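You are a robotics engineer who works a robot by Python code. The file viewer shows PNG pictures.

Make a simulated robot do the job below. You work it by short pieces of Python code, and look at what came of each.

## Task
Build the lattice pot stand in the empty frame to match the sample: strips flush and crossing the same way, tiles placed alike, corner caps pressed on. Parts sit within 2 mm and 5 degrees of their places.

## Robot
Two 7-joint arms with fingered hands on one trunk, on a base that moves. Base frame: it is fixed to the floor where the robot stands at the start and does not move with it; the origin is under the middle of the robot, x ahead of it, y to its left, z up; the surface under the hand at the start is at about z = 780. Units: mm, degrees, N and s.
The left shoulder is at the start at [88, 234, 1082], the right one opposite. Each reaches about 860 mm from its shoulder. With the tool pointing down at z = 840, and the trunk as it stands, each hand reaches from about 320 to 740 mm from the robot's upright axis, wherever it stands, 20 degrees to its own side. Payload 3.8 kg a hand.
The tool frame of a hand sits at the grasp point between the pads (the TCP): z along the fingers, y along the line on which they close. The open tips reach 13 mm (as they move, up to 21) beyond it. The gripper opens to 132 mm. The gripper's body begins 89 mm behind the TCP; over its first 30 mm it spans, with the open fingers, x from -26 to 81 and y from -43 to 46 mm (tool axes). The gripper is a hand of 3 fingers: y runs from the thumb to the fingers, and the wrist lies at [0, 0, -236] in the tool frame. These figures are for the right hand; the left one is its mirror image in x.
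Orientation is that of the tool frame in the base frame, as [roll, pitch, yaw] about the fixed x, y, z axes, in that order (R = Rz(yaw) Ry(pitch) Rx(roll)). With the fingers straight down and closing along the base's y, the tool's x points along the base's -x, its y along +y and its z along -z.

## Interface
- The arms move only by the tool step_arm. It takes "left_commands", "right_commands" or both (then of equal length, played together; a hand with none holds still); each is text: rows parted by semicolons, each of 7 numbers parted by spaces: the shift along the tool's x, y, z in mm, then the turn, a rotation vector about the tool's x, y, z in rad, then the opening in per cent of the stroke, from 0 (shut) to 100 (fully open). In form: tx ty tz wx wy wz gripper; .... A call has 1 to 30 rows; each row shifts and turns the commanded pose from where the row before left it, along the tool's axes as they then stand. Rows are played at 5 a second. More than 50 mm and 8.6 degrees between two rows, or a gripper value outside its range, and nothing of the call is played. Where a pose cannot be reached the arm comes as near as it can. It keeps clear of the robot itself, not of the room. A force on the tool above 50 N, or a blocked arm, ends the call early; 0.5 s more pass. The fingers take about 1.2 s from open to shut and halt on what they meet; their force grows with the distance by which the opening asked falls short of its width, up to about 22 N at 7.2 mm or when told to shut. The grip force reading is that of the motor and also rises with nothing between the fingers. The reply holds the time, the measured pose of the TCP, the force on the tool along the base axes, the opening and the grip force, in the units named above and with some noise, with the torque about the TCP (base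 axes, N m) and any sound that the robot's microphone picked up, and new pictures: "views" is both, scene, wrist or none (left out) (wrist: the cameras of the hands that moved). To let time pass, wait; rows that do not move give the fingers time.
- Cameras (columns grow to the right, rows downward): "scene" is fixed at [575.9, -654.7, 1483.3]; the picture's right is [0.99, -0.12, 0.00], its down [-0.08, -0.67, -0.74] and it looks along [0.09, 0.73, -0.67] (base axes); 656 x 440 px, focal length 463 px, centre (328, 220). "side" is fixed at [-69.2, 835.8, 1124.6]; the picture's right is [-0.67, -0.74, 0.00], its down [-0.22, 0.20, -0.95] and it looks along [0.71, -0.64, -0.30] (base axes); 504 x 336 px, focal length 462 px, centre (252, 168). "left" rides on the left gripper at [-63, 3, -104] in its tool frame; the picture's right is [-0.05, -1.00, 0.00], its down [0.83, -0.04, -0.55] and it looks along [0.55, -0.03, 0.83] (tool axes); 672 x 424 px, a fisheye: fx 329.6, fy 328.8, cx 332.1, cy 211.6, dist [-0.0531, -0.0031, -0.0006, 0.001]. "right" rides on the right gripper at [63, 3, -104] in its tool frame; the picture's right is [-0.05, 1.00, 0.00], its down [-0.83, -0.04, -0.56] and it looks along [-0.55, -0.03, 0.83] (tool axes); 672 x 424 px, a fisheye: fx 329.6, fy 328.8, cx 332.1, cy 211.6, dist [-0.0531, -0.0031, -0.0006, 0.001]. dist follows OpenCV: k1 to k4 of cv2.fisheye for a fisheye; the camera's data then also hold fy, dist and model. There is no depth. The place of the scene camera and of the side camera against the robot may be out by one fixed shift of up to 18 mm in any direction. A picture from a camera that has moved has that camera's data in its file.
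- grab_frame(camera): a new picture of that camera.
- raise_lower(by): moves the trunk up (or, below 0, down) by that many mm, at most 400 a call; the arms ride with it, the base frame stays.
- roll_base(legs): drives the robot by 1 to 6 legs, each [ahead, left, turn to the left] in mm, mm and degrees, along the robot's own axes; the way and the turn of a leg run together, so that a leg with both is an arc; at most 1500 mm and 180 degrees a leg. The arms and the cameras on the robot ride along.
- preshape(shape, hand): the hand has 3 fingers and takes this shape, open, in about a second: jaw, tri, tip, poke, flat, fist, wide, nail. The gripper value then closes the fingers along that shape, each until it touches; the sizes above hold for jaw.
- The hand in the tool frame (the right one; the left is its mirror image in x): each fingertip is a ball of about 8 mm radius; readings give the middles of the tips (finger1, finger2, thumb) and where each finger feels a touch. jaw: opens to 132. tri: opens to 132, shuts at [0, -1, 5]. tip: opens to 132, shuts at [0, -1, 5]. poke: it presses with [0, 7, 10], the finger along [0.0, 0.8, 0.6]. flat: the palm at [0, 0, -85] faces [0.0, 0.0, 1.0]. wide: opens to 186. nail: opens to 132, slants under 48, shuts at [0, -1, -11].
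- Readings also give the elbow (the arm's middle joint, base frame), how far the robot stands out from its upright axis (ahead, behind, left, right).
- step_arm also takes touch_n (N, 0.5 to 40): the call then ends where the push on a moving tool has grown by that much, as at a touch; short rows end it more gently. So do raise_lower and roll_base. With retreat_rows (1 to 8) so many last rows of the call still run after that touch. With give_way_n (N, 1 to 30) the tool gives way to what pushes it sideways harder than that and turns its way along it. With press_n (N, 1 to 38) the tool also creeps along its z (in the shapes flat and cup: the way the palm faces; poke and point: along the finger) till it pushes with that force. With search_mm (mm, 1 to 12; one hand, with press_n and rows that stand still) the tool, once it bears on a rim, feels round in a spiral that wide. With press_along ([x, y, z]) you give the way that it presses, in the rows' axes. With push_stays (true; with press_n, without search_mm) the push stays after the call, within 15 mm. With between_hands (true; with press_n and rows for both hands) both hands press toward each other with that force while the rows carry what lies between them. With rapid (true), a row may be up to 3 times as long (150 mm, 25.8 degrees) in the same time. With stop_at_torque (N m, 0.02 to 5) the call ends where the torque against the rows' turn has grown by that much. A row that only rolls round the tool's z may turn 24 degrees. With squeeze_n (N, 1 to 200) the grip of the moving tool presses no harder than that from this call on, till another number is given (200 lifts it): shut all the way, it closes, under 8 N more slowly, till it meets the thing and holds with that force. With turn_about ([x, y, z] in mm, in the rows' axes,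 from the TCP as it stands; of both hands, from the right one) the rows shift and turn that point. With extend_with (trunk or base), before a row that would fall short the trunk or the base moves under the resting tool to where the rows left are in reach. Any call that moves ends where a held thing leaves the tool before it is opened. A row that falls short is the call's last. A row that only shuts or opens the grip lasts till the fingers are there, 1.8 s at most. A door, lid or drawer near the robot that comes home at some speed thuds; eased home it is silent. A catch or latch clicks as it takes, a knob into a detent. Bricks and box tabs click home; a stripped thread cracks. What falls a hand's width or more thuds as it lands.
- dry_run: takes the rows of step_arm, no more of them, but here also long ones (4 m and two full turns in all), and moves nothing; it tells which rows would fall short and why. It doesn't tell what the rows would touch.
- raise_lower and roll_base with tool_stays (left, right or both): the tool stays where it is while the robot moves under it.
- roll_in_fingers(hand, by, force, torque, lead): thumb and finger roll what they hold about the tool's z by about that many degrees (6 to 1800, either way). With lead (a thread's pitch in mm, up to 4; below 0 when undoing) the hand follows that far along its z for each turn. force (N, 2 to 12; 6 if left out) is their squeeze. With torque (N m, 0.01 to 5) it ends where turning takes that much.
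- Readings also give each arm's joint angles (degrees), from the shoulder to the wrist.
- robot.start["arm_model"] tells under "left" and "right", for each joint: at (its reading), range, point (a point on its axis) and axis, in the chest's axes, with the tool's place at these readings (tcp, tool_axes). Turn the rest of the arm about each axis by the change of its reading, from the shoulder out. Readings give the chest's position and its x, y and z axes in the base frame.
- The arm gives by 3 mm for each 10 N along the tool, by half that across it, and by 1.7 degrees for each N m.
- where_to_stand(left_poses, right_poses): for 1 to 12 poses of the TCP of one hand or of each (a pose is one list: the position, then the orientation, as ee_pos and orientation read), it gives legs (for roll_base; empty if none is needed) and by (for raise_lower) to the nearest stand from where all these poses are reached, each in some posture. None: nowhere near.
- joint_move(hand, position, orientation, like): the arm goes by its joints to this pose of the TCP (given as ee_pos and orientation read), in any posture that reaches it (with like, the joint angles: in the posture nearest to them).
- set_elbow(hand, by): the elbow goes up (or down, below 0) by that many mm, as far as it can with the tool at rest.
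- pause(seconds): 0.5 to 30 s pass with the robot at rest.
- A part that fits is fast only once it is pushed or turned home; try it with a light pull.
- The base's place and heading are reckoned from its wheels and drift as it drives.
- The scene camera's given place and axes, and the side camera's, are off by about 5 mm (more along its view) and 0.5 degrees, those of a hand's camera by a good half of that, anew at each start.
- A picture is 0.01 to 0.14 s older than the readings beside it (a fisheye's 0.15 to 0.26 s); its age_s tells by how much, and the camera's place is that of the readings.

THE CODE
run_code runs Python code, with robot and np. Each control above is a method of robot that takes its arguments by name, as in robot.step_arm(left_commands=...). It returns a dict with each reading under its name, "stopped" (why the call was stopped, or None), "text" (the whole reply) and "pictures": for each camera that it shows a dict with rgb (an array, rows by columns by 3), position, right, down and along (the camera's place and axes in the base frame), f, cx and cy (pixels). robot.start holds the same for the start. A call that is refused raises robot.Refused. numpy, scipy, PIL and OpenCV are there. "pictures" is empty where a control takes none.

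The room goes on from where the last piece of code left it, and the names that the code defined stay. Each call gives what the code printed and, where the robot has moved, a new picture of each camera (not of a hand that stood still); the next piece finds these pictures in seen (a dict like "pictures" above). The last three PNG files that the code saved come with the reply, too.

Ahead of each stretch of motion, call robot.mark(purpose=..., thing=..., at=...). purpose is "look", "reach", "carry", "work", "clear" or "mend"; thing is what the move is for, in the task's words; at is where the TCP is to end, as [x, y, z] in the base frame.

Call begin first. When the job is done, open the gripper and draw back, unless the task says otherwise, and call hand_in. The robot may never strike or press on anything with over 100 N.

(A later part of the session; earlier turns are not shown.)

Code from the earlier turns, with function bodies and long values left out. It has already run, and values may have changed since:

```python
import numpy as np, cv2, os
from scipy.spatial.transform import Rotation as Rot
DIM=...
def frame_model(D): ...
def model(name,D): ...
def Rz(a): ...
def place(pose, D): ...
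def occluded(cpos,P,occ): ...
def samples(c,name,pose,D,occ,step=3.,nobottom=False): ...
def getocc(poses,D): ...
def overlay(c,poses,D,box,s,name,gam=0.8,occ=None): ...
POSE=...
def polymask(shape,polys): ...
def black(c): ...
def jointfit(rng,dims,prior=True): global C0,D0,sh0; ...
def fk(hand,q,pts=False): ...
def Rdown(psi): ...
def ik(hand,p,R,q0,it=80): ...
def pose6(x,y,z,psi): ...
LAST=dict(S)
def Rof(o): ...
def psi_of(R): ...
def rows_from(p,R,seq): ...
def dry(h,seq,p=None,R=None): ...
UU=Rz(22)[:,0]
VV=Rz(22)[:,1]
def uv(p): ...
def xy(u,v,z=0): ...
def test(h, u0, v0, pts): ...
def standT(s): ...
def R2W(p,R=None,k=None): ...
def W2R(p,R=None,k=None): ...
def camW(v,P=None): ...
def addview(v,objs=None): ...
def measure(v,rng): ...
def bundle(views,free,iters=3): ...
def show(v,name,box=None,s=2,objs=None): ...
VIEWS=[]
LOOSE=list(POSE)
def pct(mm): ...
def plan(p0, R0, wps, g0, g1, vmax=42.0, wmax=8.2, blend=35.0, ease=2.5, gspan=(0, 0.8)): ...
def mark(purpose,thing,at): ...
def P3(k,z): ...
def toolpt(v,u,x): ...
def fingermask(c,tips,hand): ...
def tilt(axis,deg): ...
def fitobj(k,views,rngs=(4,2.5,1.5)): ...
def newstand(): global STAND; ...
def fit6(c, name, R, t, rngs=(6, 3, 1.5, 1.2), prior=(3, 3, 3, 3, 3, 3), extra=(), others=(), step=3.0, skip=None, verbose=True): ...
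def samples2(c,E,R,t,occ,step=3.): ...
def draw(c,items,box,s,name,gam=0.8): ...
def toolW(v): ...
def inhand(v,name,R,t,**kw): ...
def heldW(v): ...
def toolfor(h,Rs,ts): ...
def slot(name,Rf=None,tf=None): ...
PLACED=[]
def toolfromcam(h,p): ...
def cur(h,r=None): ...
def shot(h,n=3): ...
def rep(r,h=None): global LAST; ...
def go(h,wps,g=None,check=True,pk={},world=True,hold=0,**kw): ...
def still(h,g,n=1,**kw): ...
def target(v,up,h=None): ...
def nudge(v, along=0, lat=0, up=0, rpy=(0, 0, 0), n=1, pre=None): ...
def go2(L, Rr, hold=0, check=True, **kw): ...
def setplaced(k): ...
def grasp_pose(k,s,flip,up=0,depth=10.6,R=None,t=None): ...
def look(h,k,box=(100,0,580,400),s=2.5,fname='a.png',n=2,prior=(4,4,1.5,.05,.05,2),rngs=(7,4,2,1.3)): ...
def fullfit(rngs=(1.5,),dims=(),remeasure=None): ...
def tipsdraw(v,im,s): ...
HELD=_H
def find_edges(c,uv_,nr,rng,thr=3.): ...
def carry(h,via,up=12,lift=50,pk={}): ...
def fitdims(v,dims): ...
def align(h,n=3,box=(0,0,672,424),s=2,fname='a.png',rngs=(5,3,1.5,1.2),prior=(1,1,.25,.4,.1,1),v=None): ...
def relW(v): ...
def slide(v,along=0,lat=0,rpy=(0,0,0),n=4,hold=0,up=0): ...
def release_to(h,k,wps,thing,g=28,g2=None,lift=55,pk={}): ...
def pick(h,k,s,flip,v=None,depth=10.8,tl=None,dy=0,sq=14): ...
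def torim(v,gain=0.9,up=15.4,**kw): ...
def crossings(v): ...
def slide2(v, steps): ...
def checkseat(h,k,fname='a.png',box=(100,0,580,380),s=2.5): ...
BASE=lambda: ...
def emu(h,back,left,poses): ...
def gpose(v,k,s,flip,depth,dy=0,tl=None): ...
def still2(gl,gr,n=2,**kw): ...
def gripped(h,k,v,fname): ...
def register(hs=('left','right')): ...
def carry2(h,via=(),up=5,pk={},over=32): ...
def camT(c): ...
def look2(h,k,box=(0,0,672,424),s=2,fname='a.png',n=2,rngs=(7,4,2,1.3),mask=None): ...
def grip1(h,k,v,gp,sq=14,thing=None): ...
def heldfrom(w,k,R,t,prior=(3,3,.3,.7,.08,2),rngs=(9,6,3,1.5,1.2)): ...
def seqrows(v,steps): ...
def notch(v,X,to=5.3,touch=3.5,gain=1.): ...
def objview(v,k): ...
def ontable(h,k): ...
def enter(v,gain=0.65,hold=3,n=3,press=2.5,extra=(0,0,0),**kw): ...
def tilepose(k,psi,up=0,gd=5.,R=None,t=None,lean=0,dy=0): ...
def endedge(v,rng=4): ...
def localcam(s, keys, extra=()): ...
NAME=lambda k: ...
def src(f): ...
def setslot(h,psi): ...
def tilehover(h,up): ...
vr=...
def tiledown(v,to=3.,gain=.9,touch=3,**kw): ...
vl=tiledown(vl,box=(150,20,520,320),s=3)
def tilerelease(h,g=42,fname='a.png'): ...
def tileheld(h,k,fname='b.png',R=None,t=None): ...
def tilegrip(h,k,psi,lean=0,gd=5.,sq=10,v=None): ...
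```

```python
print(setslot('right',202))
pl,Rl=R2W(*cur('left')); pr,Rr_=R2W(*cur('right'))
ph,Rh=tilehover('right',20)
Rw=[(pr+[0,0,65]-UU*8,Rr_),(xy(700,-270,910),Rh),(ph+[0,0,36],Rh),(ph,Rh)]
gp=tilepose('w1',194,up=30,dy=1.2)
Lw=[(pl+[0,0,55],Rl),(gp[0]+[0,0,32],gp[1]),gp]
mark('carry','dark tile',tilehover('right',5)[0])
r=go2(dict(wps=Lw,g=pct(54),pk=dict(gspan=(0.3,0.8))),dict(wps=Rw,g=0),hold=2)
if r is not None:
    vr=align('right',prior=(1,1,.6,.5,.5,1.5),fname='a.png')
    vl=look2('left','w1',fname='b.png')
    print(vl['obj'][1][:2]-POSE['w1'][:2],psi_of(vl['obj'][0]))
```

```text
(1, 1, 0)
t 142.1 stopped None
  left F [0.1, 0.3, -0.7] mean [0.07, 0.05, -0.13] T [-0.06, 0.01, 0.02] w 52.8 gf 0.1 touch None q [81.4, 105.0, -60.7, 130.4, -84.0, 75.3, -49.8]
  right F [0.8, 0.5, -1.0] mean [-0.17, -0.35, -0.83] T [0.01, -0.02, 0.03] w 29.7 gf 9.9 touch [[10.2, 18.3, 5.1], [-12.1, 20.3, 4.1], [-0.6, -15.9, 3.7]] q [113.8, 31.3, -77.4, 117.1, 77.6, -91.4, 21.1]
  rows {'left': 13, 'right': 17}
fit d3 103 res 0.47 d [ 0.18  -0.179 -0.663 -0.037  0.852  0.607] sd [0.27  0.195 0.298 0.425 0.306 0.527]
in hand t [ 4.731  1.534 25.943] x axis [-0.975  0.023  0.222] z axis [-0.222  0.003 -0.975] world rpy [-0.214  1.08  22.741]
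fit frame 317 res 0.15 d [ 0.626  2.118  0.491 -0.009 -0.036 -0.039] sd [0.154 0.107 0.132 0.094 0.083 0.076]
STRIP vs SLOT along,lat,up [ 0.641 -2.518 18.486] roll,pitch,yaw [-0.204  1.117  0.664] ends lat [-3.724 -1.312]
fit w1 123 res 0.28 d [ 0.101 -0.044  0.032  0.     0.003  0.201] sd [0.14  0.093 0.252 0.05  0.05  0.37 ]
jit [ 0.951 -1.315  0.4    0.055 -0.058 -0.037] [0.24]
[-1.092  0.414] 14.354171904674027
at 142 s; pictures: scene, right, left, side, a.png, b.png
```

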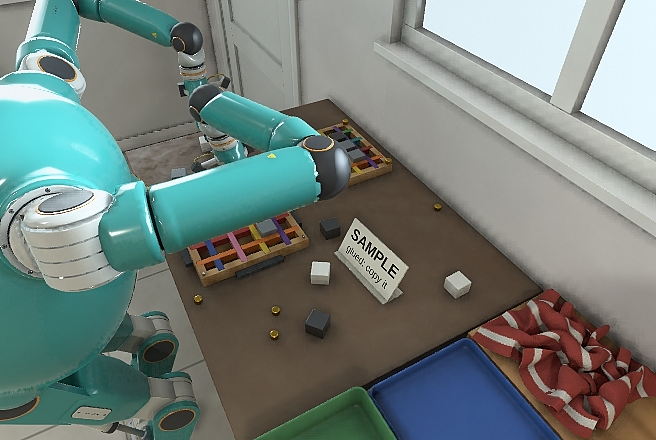

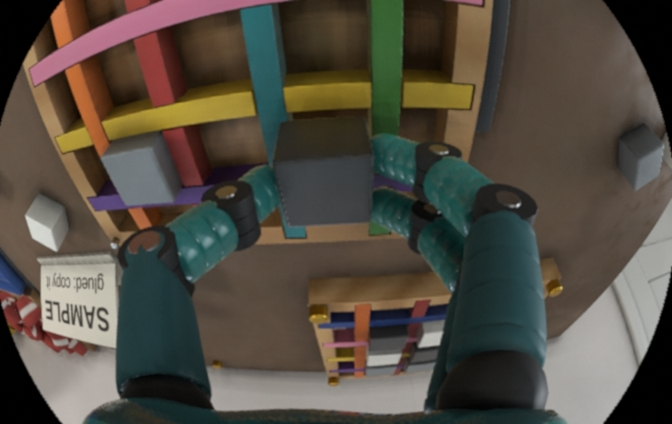

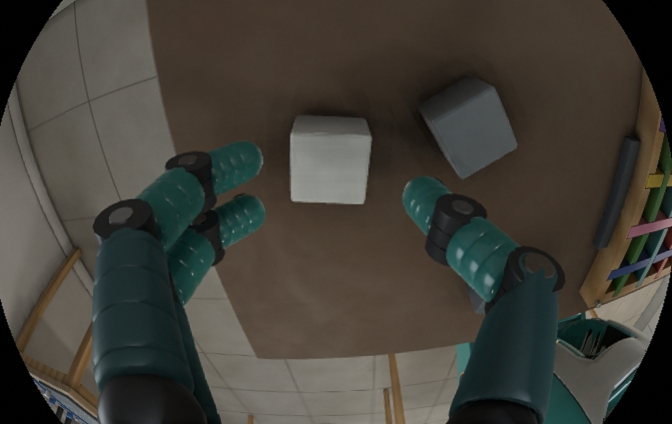

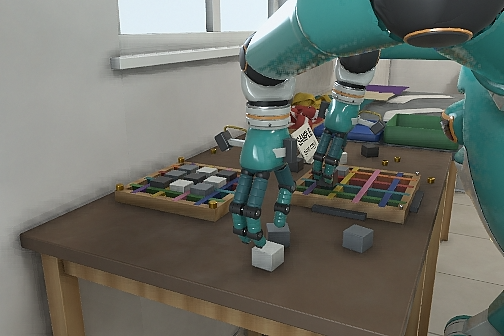

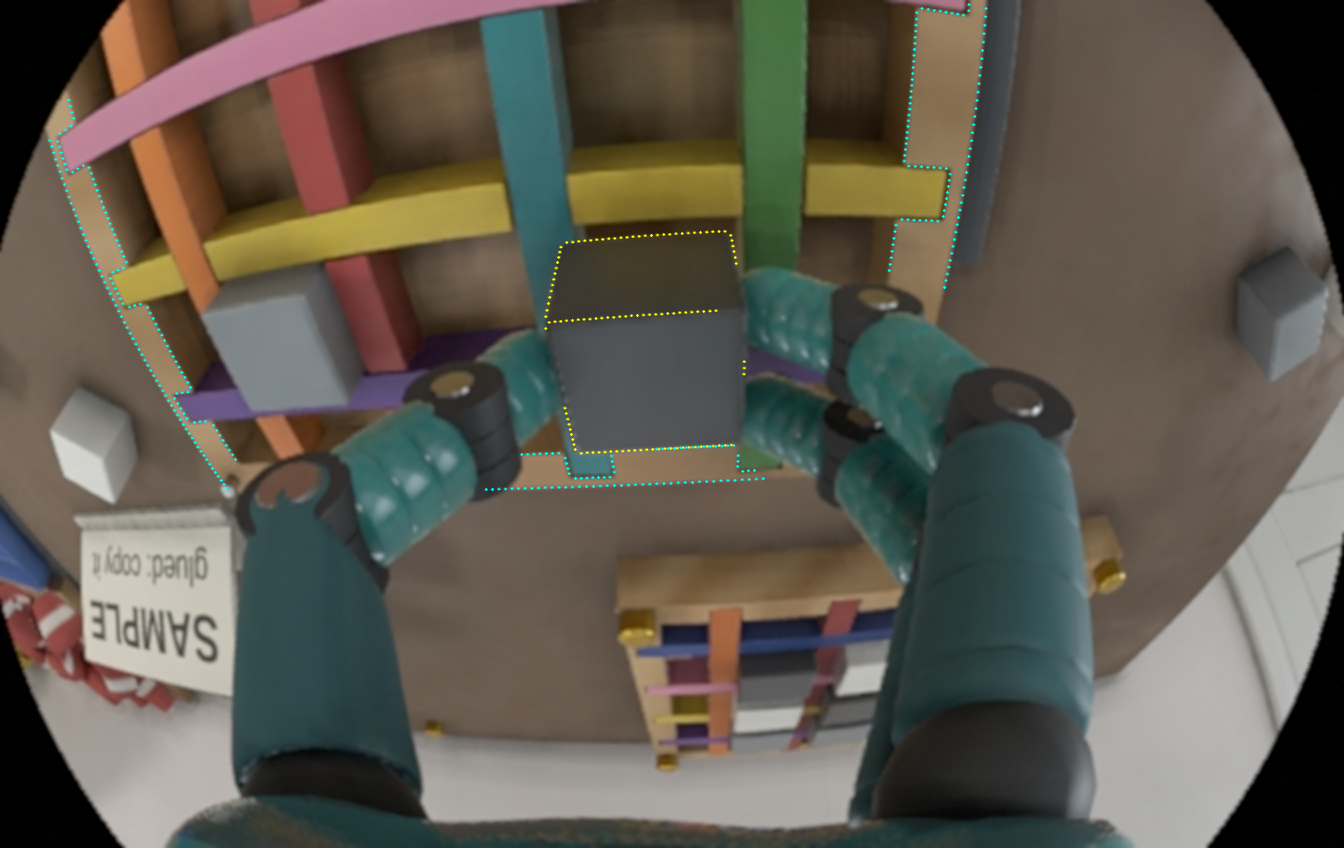

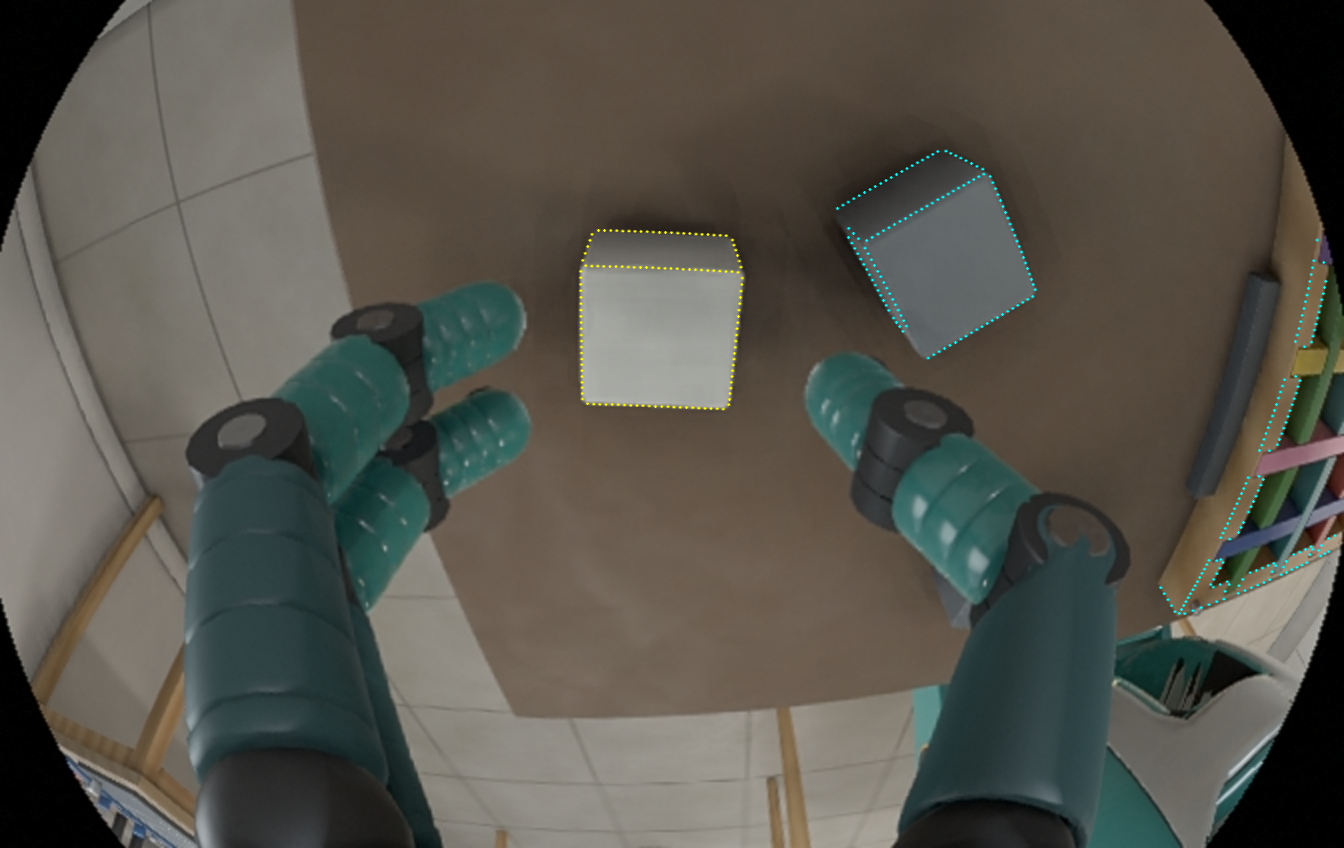

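```python
TP=(.7,.7,.4,.3,.3,.8)
def tilein(v,to=3.,lim=1.0,**kw):
    h=v['cam']; k=HELD[h][0]
    if np.abs(v['d'][:2]).max()>lim:
        d,e=v['d'],v['e']; mark('carry',NAME(k),target(v,to)[0])
        r=robot.step_arm(**{h+'_commands':slide(v,-.95*d[0],-.95*d[1],(0,0,-.8*e[2]),n=2,up=16.6-d[2],hold=2)},touch_n=3); rep(r,h)
        v=align(h,prior=TP,fname=None)
        if np.abs(v['d'][:2]).max()>lim or r['stopped']: print('CHECK'); return align(h,prior=TP,**kw)
        return tiledown(v,to,gain=.5,**kw)
    return tiledown(v,to,**kw)
def tiledown(v,to=3.,gain=.9,touch=3,**kw):
    h=v['cam']; k=HELD[h][0]; d,e=v['d'],v['e']; a,l,y=-gain*d[0],-gain*d[1],-gain*e[2]
    ups=[d[2]-(d[2]-16.5)*.5,16.5,15.] if d[2]>18 else [d[2]-(d[2]-15)*.5,15.] if d[2]>15.3 else []
    u0=ups[-1] if ups else d[2]; n=int(np.ceil((u0-to)/3.2)); ups+=list(np.linspace(u0,to,n+1)[1:])
    st=[(a*min(1,(i+1)/2),l*min(1,(i+1)/2),u-d[2],y*min(1,(i+1)/2)) for i,u in enumerate(ups)]
    mark('carry',NAME(k),target(v,to)[0])
    r=robot.step_arm(**slide2(v,st+st[-1:]),touch_n=touch); rep(r,h)
    return align(h,prior=TP,**kw)
HELD['right']=('d3',np.array([[-0.978,0.012,-0.208],[0.012,1.,0.002],[0.208,-0.001,-0.978]]),np.array([4.772,1.712,25.257]))
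HELD['right']=('d3',Rot.from_matrix(HELD['right'][1]).as_matrix(),HELD['right'][2])
vr=align('right',prior=TP,fname=None)
vr=tilein(vr,to=5.5,box=(150,20,520,320),s=3)
```

```text
fit d3 85 res 0.29 d [-0.096 -0.239 -0.337  0.015  0.144 -0.165] sd [0.232 0.159 0.261 0.28  0.246 0.42 ]
in hand t [ 4.933  1.471 25.567] x axis [-0.978  0.009  0.21 ] z axis [-0.21   0.002 -0.978] world rpy [-0.168  0.377 21.965]
fit frame 307 res 0.14 d [ 0.645  2.107  0.501  0.005 -0.039 -0.044] sd [0.154 0.107 0.133 0.095 0.083 0.076]
STRIP vs SLOT along,lat,up [ 0.344 -2.555 18.789] roll,pitch,yaw [-0.173  0.416 -0.107] ends lat [-2.361 -2.749]
t 143.1 stopped None
  right F [0.2, -0.3, -0.2] mean [0.1, -0.09, -0.89] T [0.02, 0.02, 0.02] w 29.7 gf 9.6 touch [[11.4, 17.8, 5.2], [-12.4, 18.7, 5.0], [-0.3, -16.2, 4.5]] q [113.7, 30.8, -77.6, 116.7, 77.4, -91.4, 21.2]
fit d3 86 res 0.40 d [ 0.01   0.052  0.272  0.061  0.034 -0.494] sd [0.233 0.147 0.263 0.28  0.242 0.419]
in hand t [ 4.866  1.524 25.303] x axis [-0.977  0.     0.211] z axis [-0.211  0.    -0.977] world rpy [-0.041  0.568 21.418]
fit frame 338 res 0.16 d [ 0.96   2.5    0.438  0.021  0.013 -0.125] sd [0.133 0.098 0.128 0.085 0.082 0.068]
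STRIP vs SLOT along,lat,up [-0.273 -0.415 17.425] roll,pitch,yaw [-0.062  0.554 -0.574] ends lat [ 0.626 -1.457]
t 144.9 stopped stopped in row 6 (right hand): the force on the tool changed by as much as was asked; the commanded pose now lies on the row's line, as far along as the tool got
  right F [0.2, -0.2, 1.2] mean None T [0.02, 0.01, -0.03] w 30.2 gf 9.3 touch [[12.9, 18.8, 7.3], [-12.5, 18.1, 5.0], [0.4, -16.5, 3.6]] q [112.7, 30.5, -78.4, 116.5, 76.0, -90.7, 21.3]
fit d3 86 res 0.26 d [ 0.467 -0.171  0.21  -0.089  0.098  0.139] sd [0.268 0.166 0.268 0.278 0.226 0.406]
in hand t [ 4.365  1.353 25.196] x axis [-0.977  0.003  0.213] z axis [-0.213  0.002 -0.977] world rpy [-0.057  0.635 21.595]
fit frame 321 res 0.14 d [ 0.97   2.171 -0.158  0.099 -0.091 -0.022] sd [0.168 0.108 0.135 0.086 0.082 0.082]
STRIP vs SLOT along,lat,up [ 0.825 -0.324  7.014] roll,pitch,yaw [-0.156  0.726 -0.501] ends lat [ 0.585 -1.234]
at 145 s; pictures: scene, right, side, a.png
```

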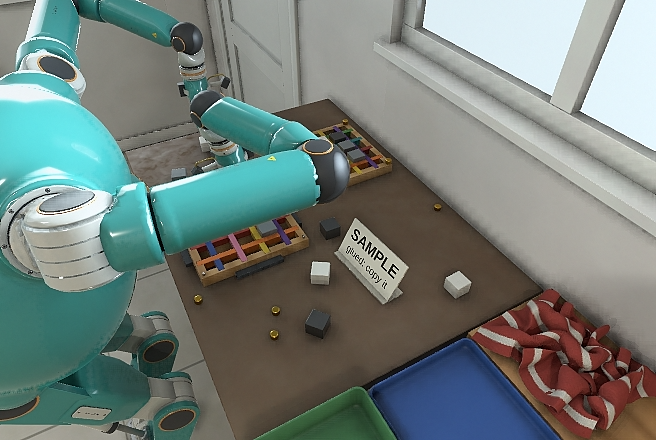

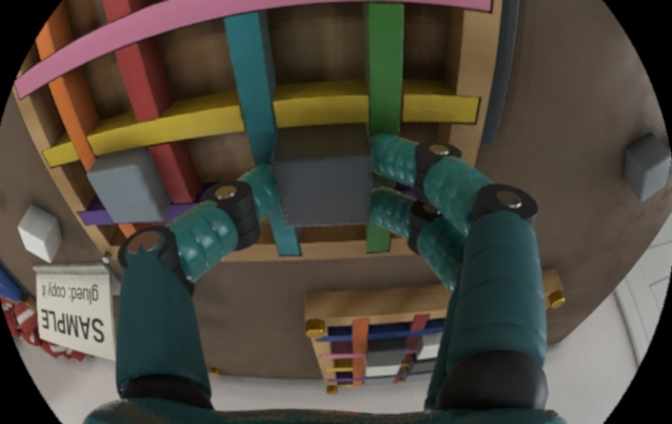

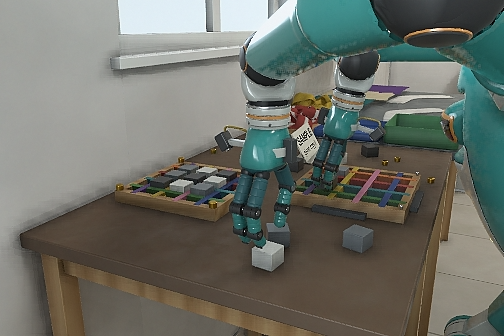

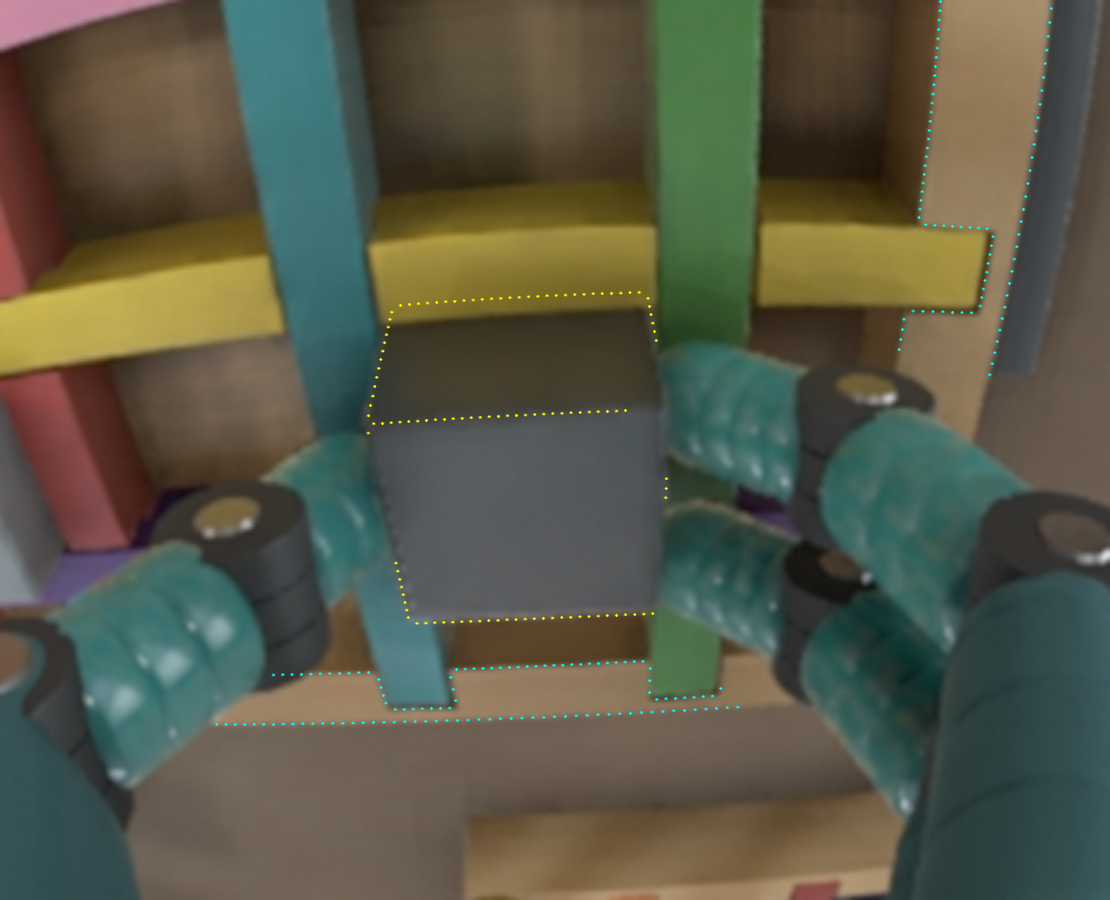

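```python
tilerelease('right')
ul=tilegrip('left','w1',194,v=vl); print(ul is not None)
```

```text
t 146.6 stopped None
  right F [-0.5, 0.4, 0.9] mean [0.05, 0.06, 0.61] T [0.02, 0.01, -0.05] w 43.1 gf 0.0 touch [[16.7, 29.9, 13.9], None, None] q [112.7, 30.5, -78.5, 116.5, 76.0, -90.8, 21.3]
fit d3 96 res 0.37 d [ 0.2   -0.288  0.619  0.339 -0.938  0.334] sd [0.497 0.318 0.443 0.7   0.465 0.504]
tile moved [-1.1  0.4]
t 148.2 stopped None
  left F [-0.1, -0.1, -0.5] mean None T [0.0, 0.01, 0.0] w 52.8 gf 0.2 touch None q [77.8, 103.5, -62.7, 130.6, -88.6, 71.5, -48.1]
  rows 4 uvz [496.4 263.6 806.2] psi 194.3 err [-0.62  0.87 -1.82] [ 0.01 -0.17 -0.1 ]
t 150.0 stopped None
  left F [-0.3, -0.7, -0.9] mean [-0.08, 0.13, -0.07] T [-0.03, -0.02, -0.01] w 31.3 gf 10.1 touch [[-11.8, 17.0, 4.6], [12.2, 17.5, 4.9], [-0.1, -17.6, 3.7]] q [77.8, 103.5, -62.7, 130.6, -88.7, 71.5, -48.1]
fit w1 116 res 0.24 d [ 0.264 -0.194 -1.515 -0.028  0.007 -0.763] sd [0.17  0.14  0.296 0.28  0.218 0.35 ]
held [-0.518 -2.187 26.165]
True
at 150 s; pictures: scene, right, left, side, a.png, b.png
```

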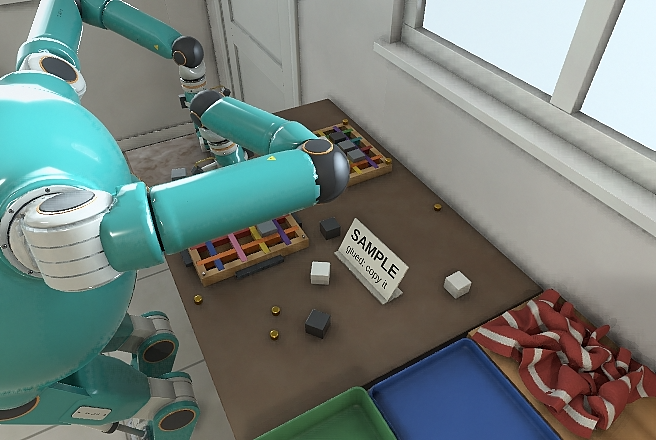

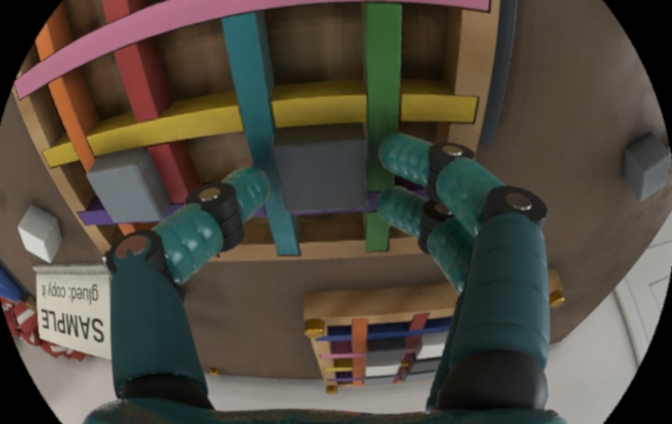

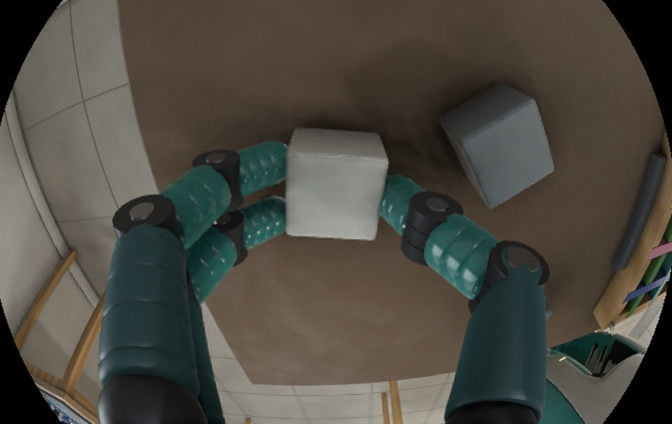

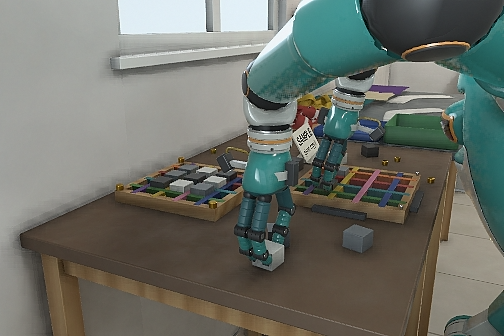

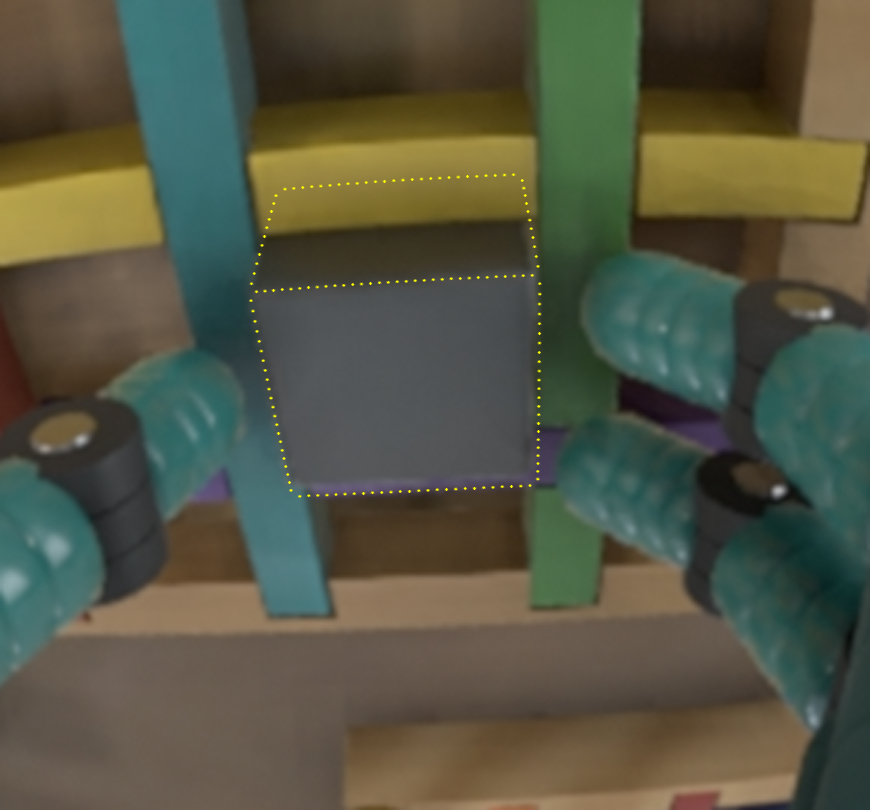

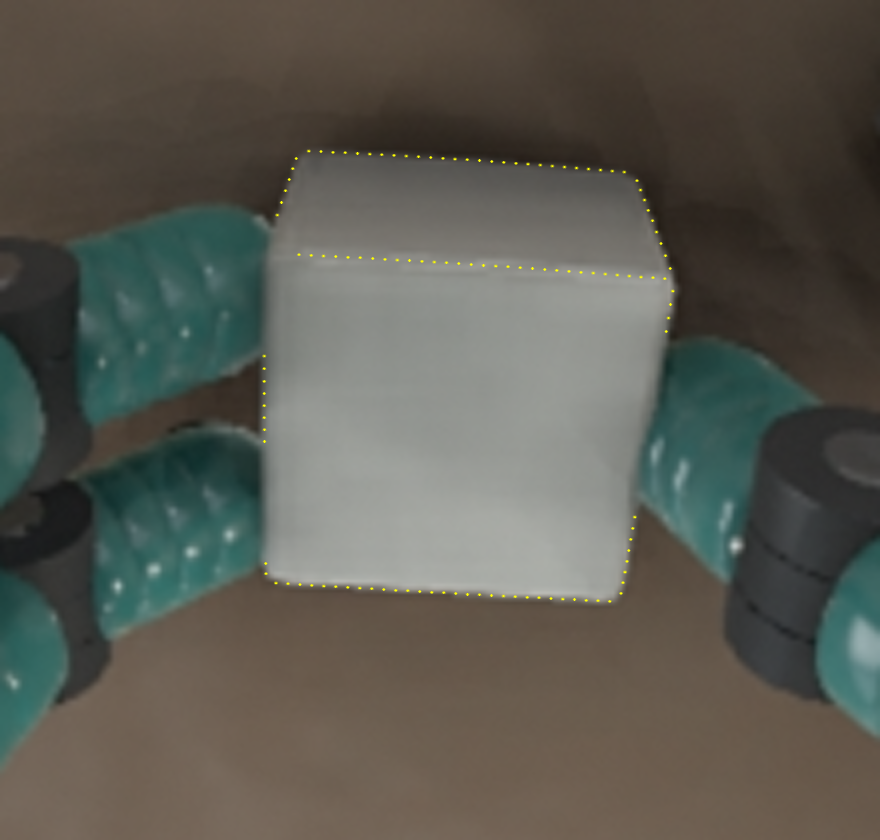

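```python
print(setslot('left',202))
pl,Rl=R2W(*cur('left')); pr,Rr_=R2W(*cur('right'))
ph,Rh=tilehover('left',20)
Lw=[(pl+[0,0,58],Rl),(ph+[0,0,36],Rh),(ph,Rh)]
gp=tilepose('w3',205,up=30,dy=-.5)
Rw=[(pr+[0,0,55],Rr_),(xy(625,-240,900),tilt(VV,-5)@Rdown(204)),(xy(725,-385,895),gp[1]),(gp[0]+[0,0,22],gp[1]),gp]
mark('carry','white tile',tilehover('left',3)[0])
r=go2(dict(wps=Lw,g=0,delay=3),dict(wps=Rw,g=pct(54),pk=dict(gspan=(0.3,0.8))),hold=2)
if r is not None:
    vl=align('left',prior=TP,fname='a.png')
    vr=look2('right','w3',fname='b.png')
    print(vr['obj'][1][:2]-POSE['w3'][:2],psi_of(vr['obj'][0]))
```

```text
(0, 1, 0)
t 153.5 stopped None
  left F [-1.3, 0.0, -1.4] mean [-0.1, -0.49, -0.77] T [-0.02, -0.01, 0.01] w 30.9 gf 9.7 touch [[-10.6, 17.0, 5.6], [11.9, 17.1, 5.0], [0.4, -17.7, 4.0]] q [102.1, 46.1, -67.7, 130.7, -93.3, 94.6, 17.1]
  right F [1.3, -0.3, -0.1] mean [-0.03, 0.3, -0.2] T [-0.03, 0.03, 0.0] w 54.3 gf 0.1 touch None q [101.3, 62.3, -68.5, 57.7, 90.0, -89.3, -74.3]
  rows {'left': 14, 'right': 15}
fit w1 115 res 0.26 d [ 0.161 -0.054 -0.28   0.003 -0.048  0.081] sd [0.147 0.134 0.24  0.274 0.225 0.321]
in hand t [-0.677 -2.243 26.445] x axis [-1.    -0.012  0.003] z axis [-0.003  0.001 -1.   ] world rpy [-0.104  0.29  22.25 ]
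fit frame 461 res 0.14 d [-0.266  0.027  1.233 -0.087  0.048  0.068] sd [0.1   0.078 0.082 0.08  0.057 0.046]
STRIP vs SLOT along,lat,up [ 1.771 -1.997 19.795] roll,pitch,yaw [-0.017  0.242  0.065] ends lat [-2.116 -1.878]
fit w3 87 res 0.26 d [ 0.03   1.82  -0.063 -0.    -0.006  0.013] sd [0.141 0.168 0.273 0.05  0.05  0.473]
jit [-0.413 -0.21  -0.185  0.017 -0.019  0.008] [0.32]
[-0.605  2.217] 24.79234950800892
at 154 s; pictures: scene, right, left, side, a.png, b.png
```

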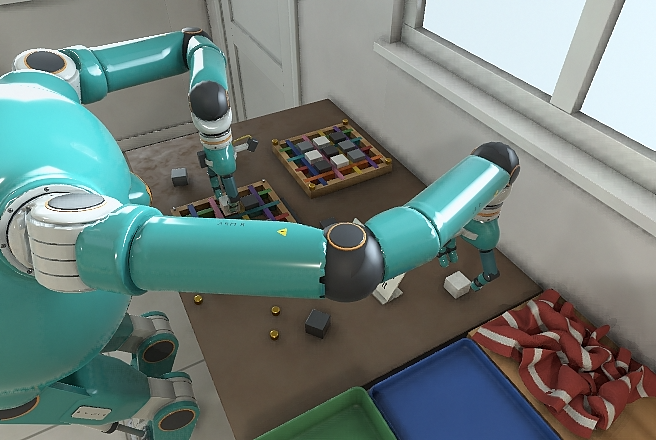

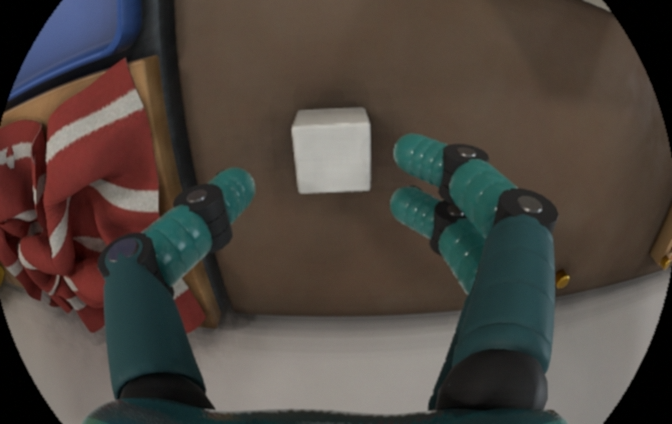

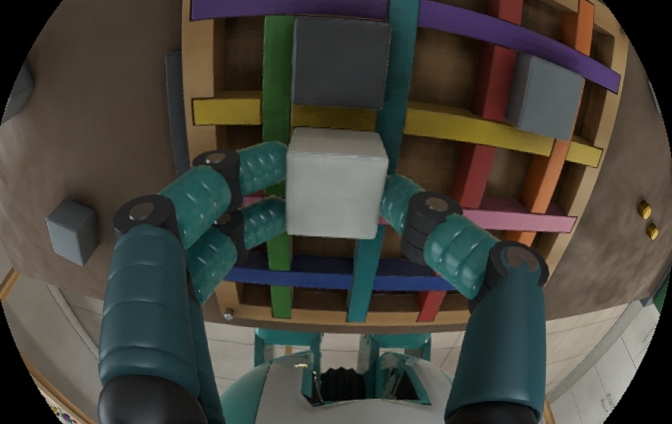

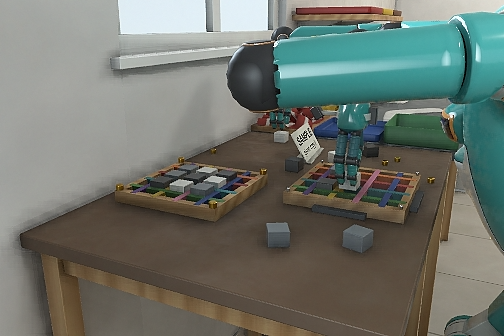

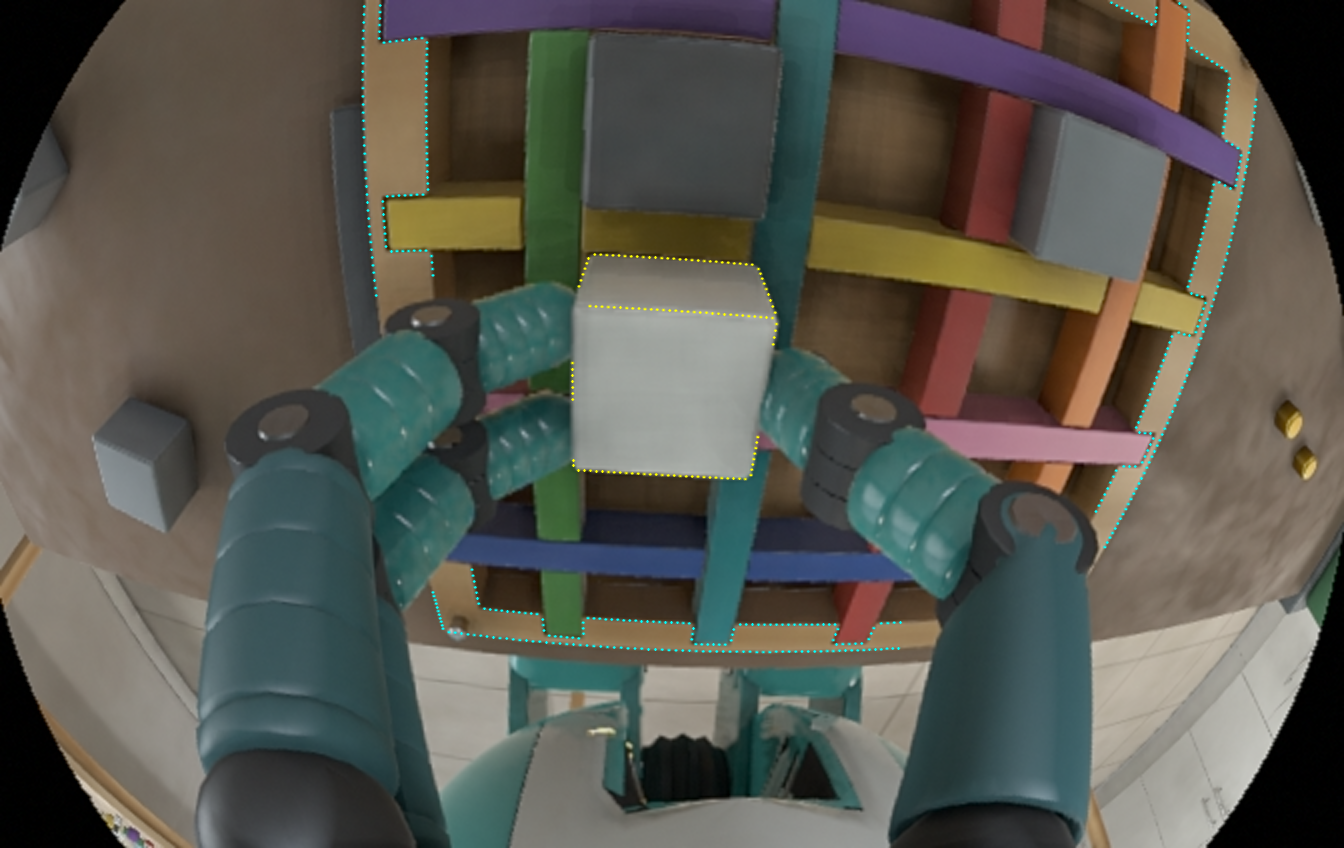

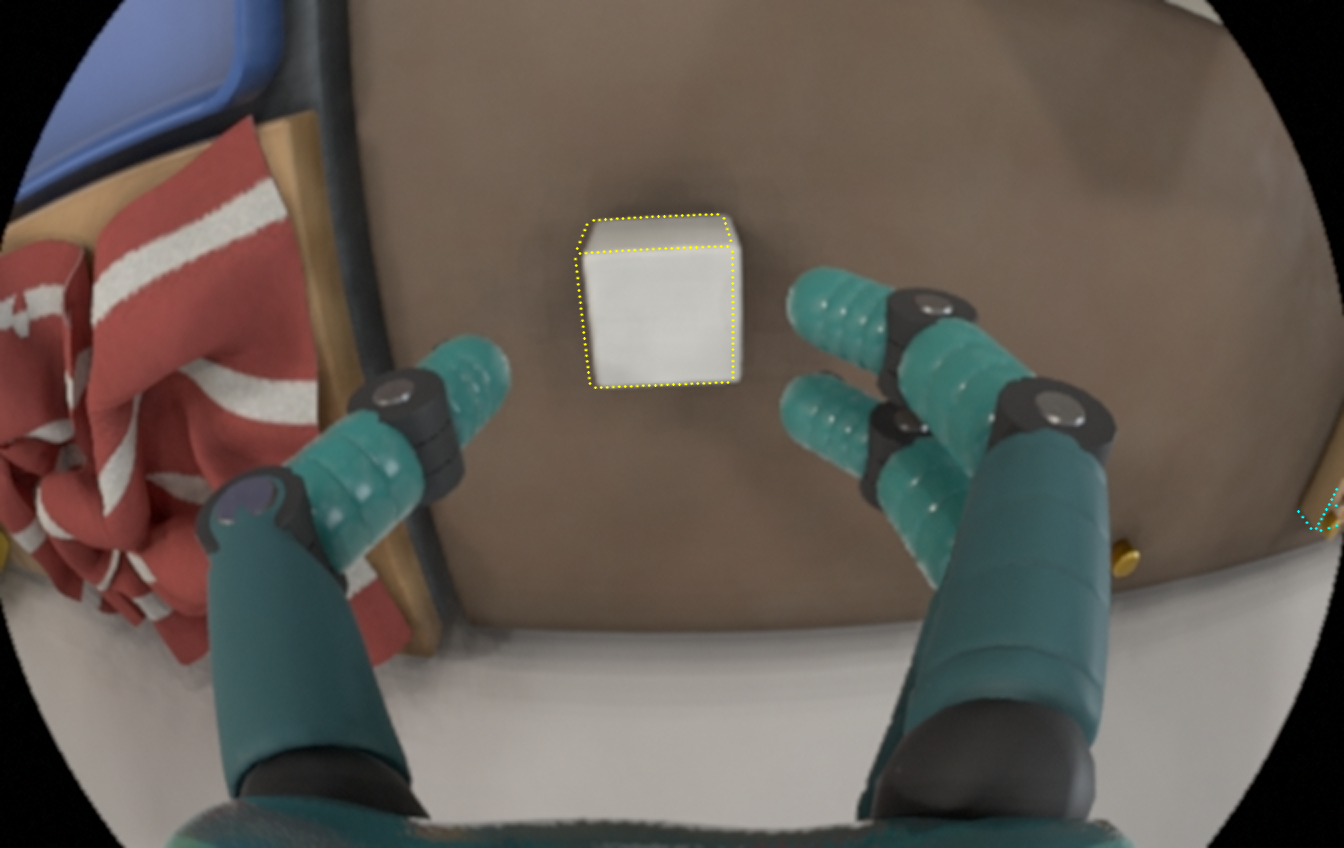

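```python
CAPV=[vr]
vl=tilein(vl,to=4,fname=None)
if vl['d'][2]<8:
    tilerelease('left')
    R,t=vr['obj']; c=camW(vr); R,t=fit6(c,'w3',R,t+VV*1.5,rngs=(3,2,1.3),prior=(3,3,.3,.05,.05,2)); vr['obj']=(R,t)
    ur=tilegrip('right','w3',205,v=vr); print(ur is not None)
```

```text
t 154.5 stopped None
  left F [-1.0, 0.1, -0.4] mean [0.0, 0.29, -0.54] T [-0.02, 0.01, -0.01] w 30.9 gf 9.5 touch [[-11.4, 17.1, 4.2], [12.7, 16.9, 4.8], [-0.2, -18.1, 4.7]] q [101.7, 46.4, -67.9, 131.1, -93.8, 94.4, 17.1]
fit w1 117 res 0.19 d [-0.024 -0.033 -0.1   -0.003 -0.086  0.009] sd [0.143 0.132 0.236 0.273 0.219 0.314]
in hand t [-0.653 -2.276 26.545] x axis [-1.    -0.012  0.002] z axis [-0.002  0.001 -1.   ] world rpy [-0.135  0.138 22.085]
fit frame 433 res 0.15 d [-0.786  0.205 -0.624 -0.066  0.013 -0.087] sd [0.118 0.078 0.084 0.079 0.06  0.05 ]
STRIP vs SLOT along,lat,up [ 0.669 -0.215 17.167] roll,pitch,yaw [-0.07   0.125  0.056] ends lat [-0.317 -0.114]
t 156.1 stopped None
  left F [-0.8, -0.1, -0.8] mean None T [-0.01, 0.04, 0.0] w 30.9 gf 9.6 touch [[-11.7, 17.0, 5.7], [12.7, 17.6, 5.4], [-0.1, -17.9, 3.4]] q [100.2, 46.1, -69.2, 131.0, -96.1, 93.8, 17.0]
fit w1 88 res 0.27 d [ 0.098  0.002  0.047 -0.004 -0.059  0.095] sd [0.215 0.142 0.265 0.279 0.255 0.354]
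in hand t [-0.75  -2.276 26.499] x axis [-1.    -0.01   0.001] z axis [-0.001  0.001 -1.   ] world rpy [-0.026  0.211 22.228]
fit frame 433 res 0.13 d [-1.718  0.712 -0.098  0.022  0.076 -0.039] sd [0.112 0.077 0.077 0.071 0.057 0.047]
STRIP vs SLOT along,lat,up [-0.048  0.125  4.545] roll,pitch,yaw [-0.048  0.135  0.151] ends lat [-0.149  0.398]
t 157.5 stopped None
  left F [0.6, -0.2, -0.4] mean [0.32, -0.09, -0.02] T [0.04, 0.04, -0.03] w 39.2 gf 0.1 touch None q [100.2, 46.1, -69.2, 131.1, -96.1, 93.8, 17.0]
fit w1 113 res 0.23 d [ 0.656 -0.028 -0.105  0.011  0.359 -1.034] sd [0.368 0.309 0.368 0.695 0.486 0.346]
fit w3 124 res 0.28 d [-0.088  0.267  0.048 -0.001 -0.006  0.123] sd [0.134 0.098 0.256 0.05  0.05  0.369]
tile moved [-1.4  3.8]
t 159.2 stopped None
  right F [-0.4, 0.0, 0.7] mean None T [0.02, 0.0, 0.04] w 54.3 gf 0.1 touch None q [98.4, 60.9, -68.2, 57.1, 89.3, -86.2, -74.8]
  rows 4 uvz [ 766.9 -435.1  805.4] psi 205.0 err [-0.46 -1.59 -1.42] [ 0.26 -0.03  0.1 ]
t 160.9 stopped None
  right F [-0.4, 0.3, 0.6] mean [-0.26, -0.01, -0.12] T [0.01, 0.01, -0.02] w 30.6 gf 10.4 touch [[11.7, 17.6, 5.1], [-11.0, 16.8, 5.9], [0.4, -16.9, 4.1]] q [98.4, 60.9, -68.2, 57.2, 89.3, -86.2, -74.8]
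fit w3 108 res 0.26 d [-0.899 -0.378 -1.29   0.    -0.234 -0.439] sd [0.19  0.163 0.337 0.286 0.231 0.387]
held [-0.116  0.53  26.789]
True
at 161 s; pictures: scene, right, left, side, a.png, b.png
```

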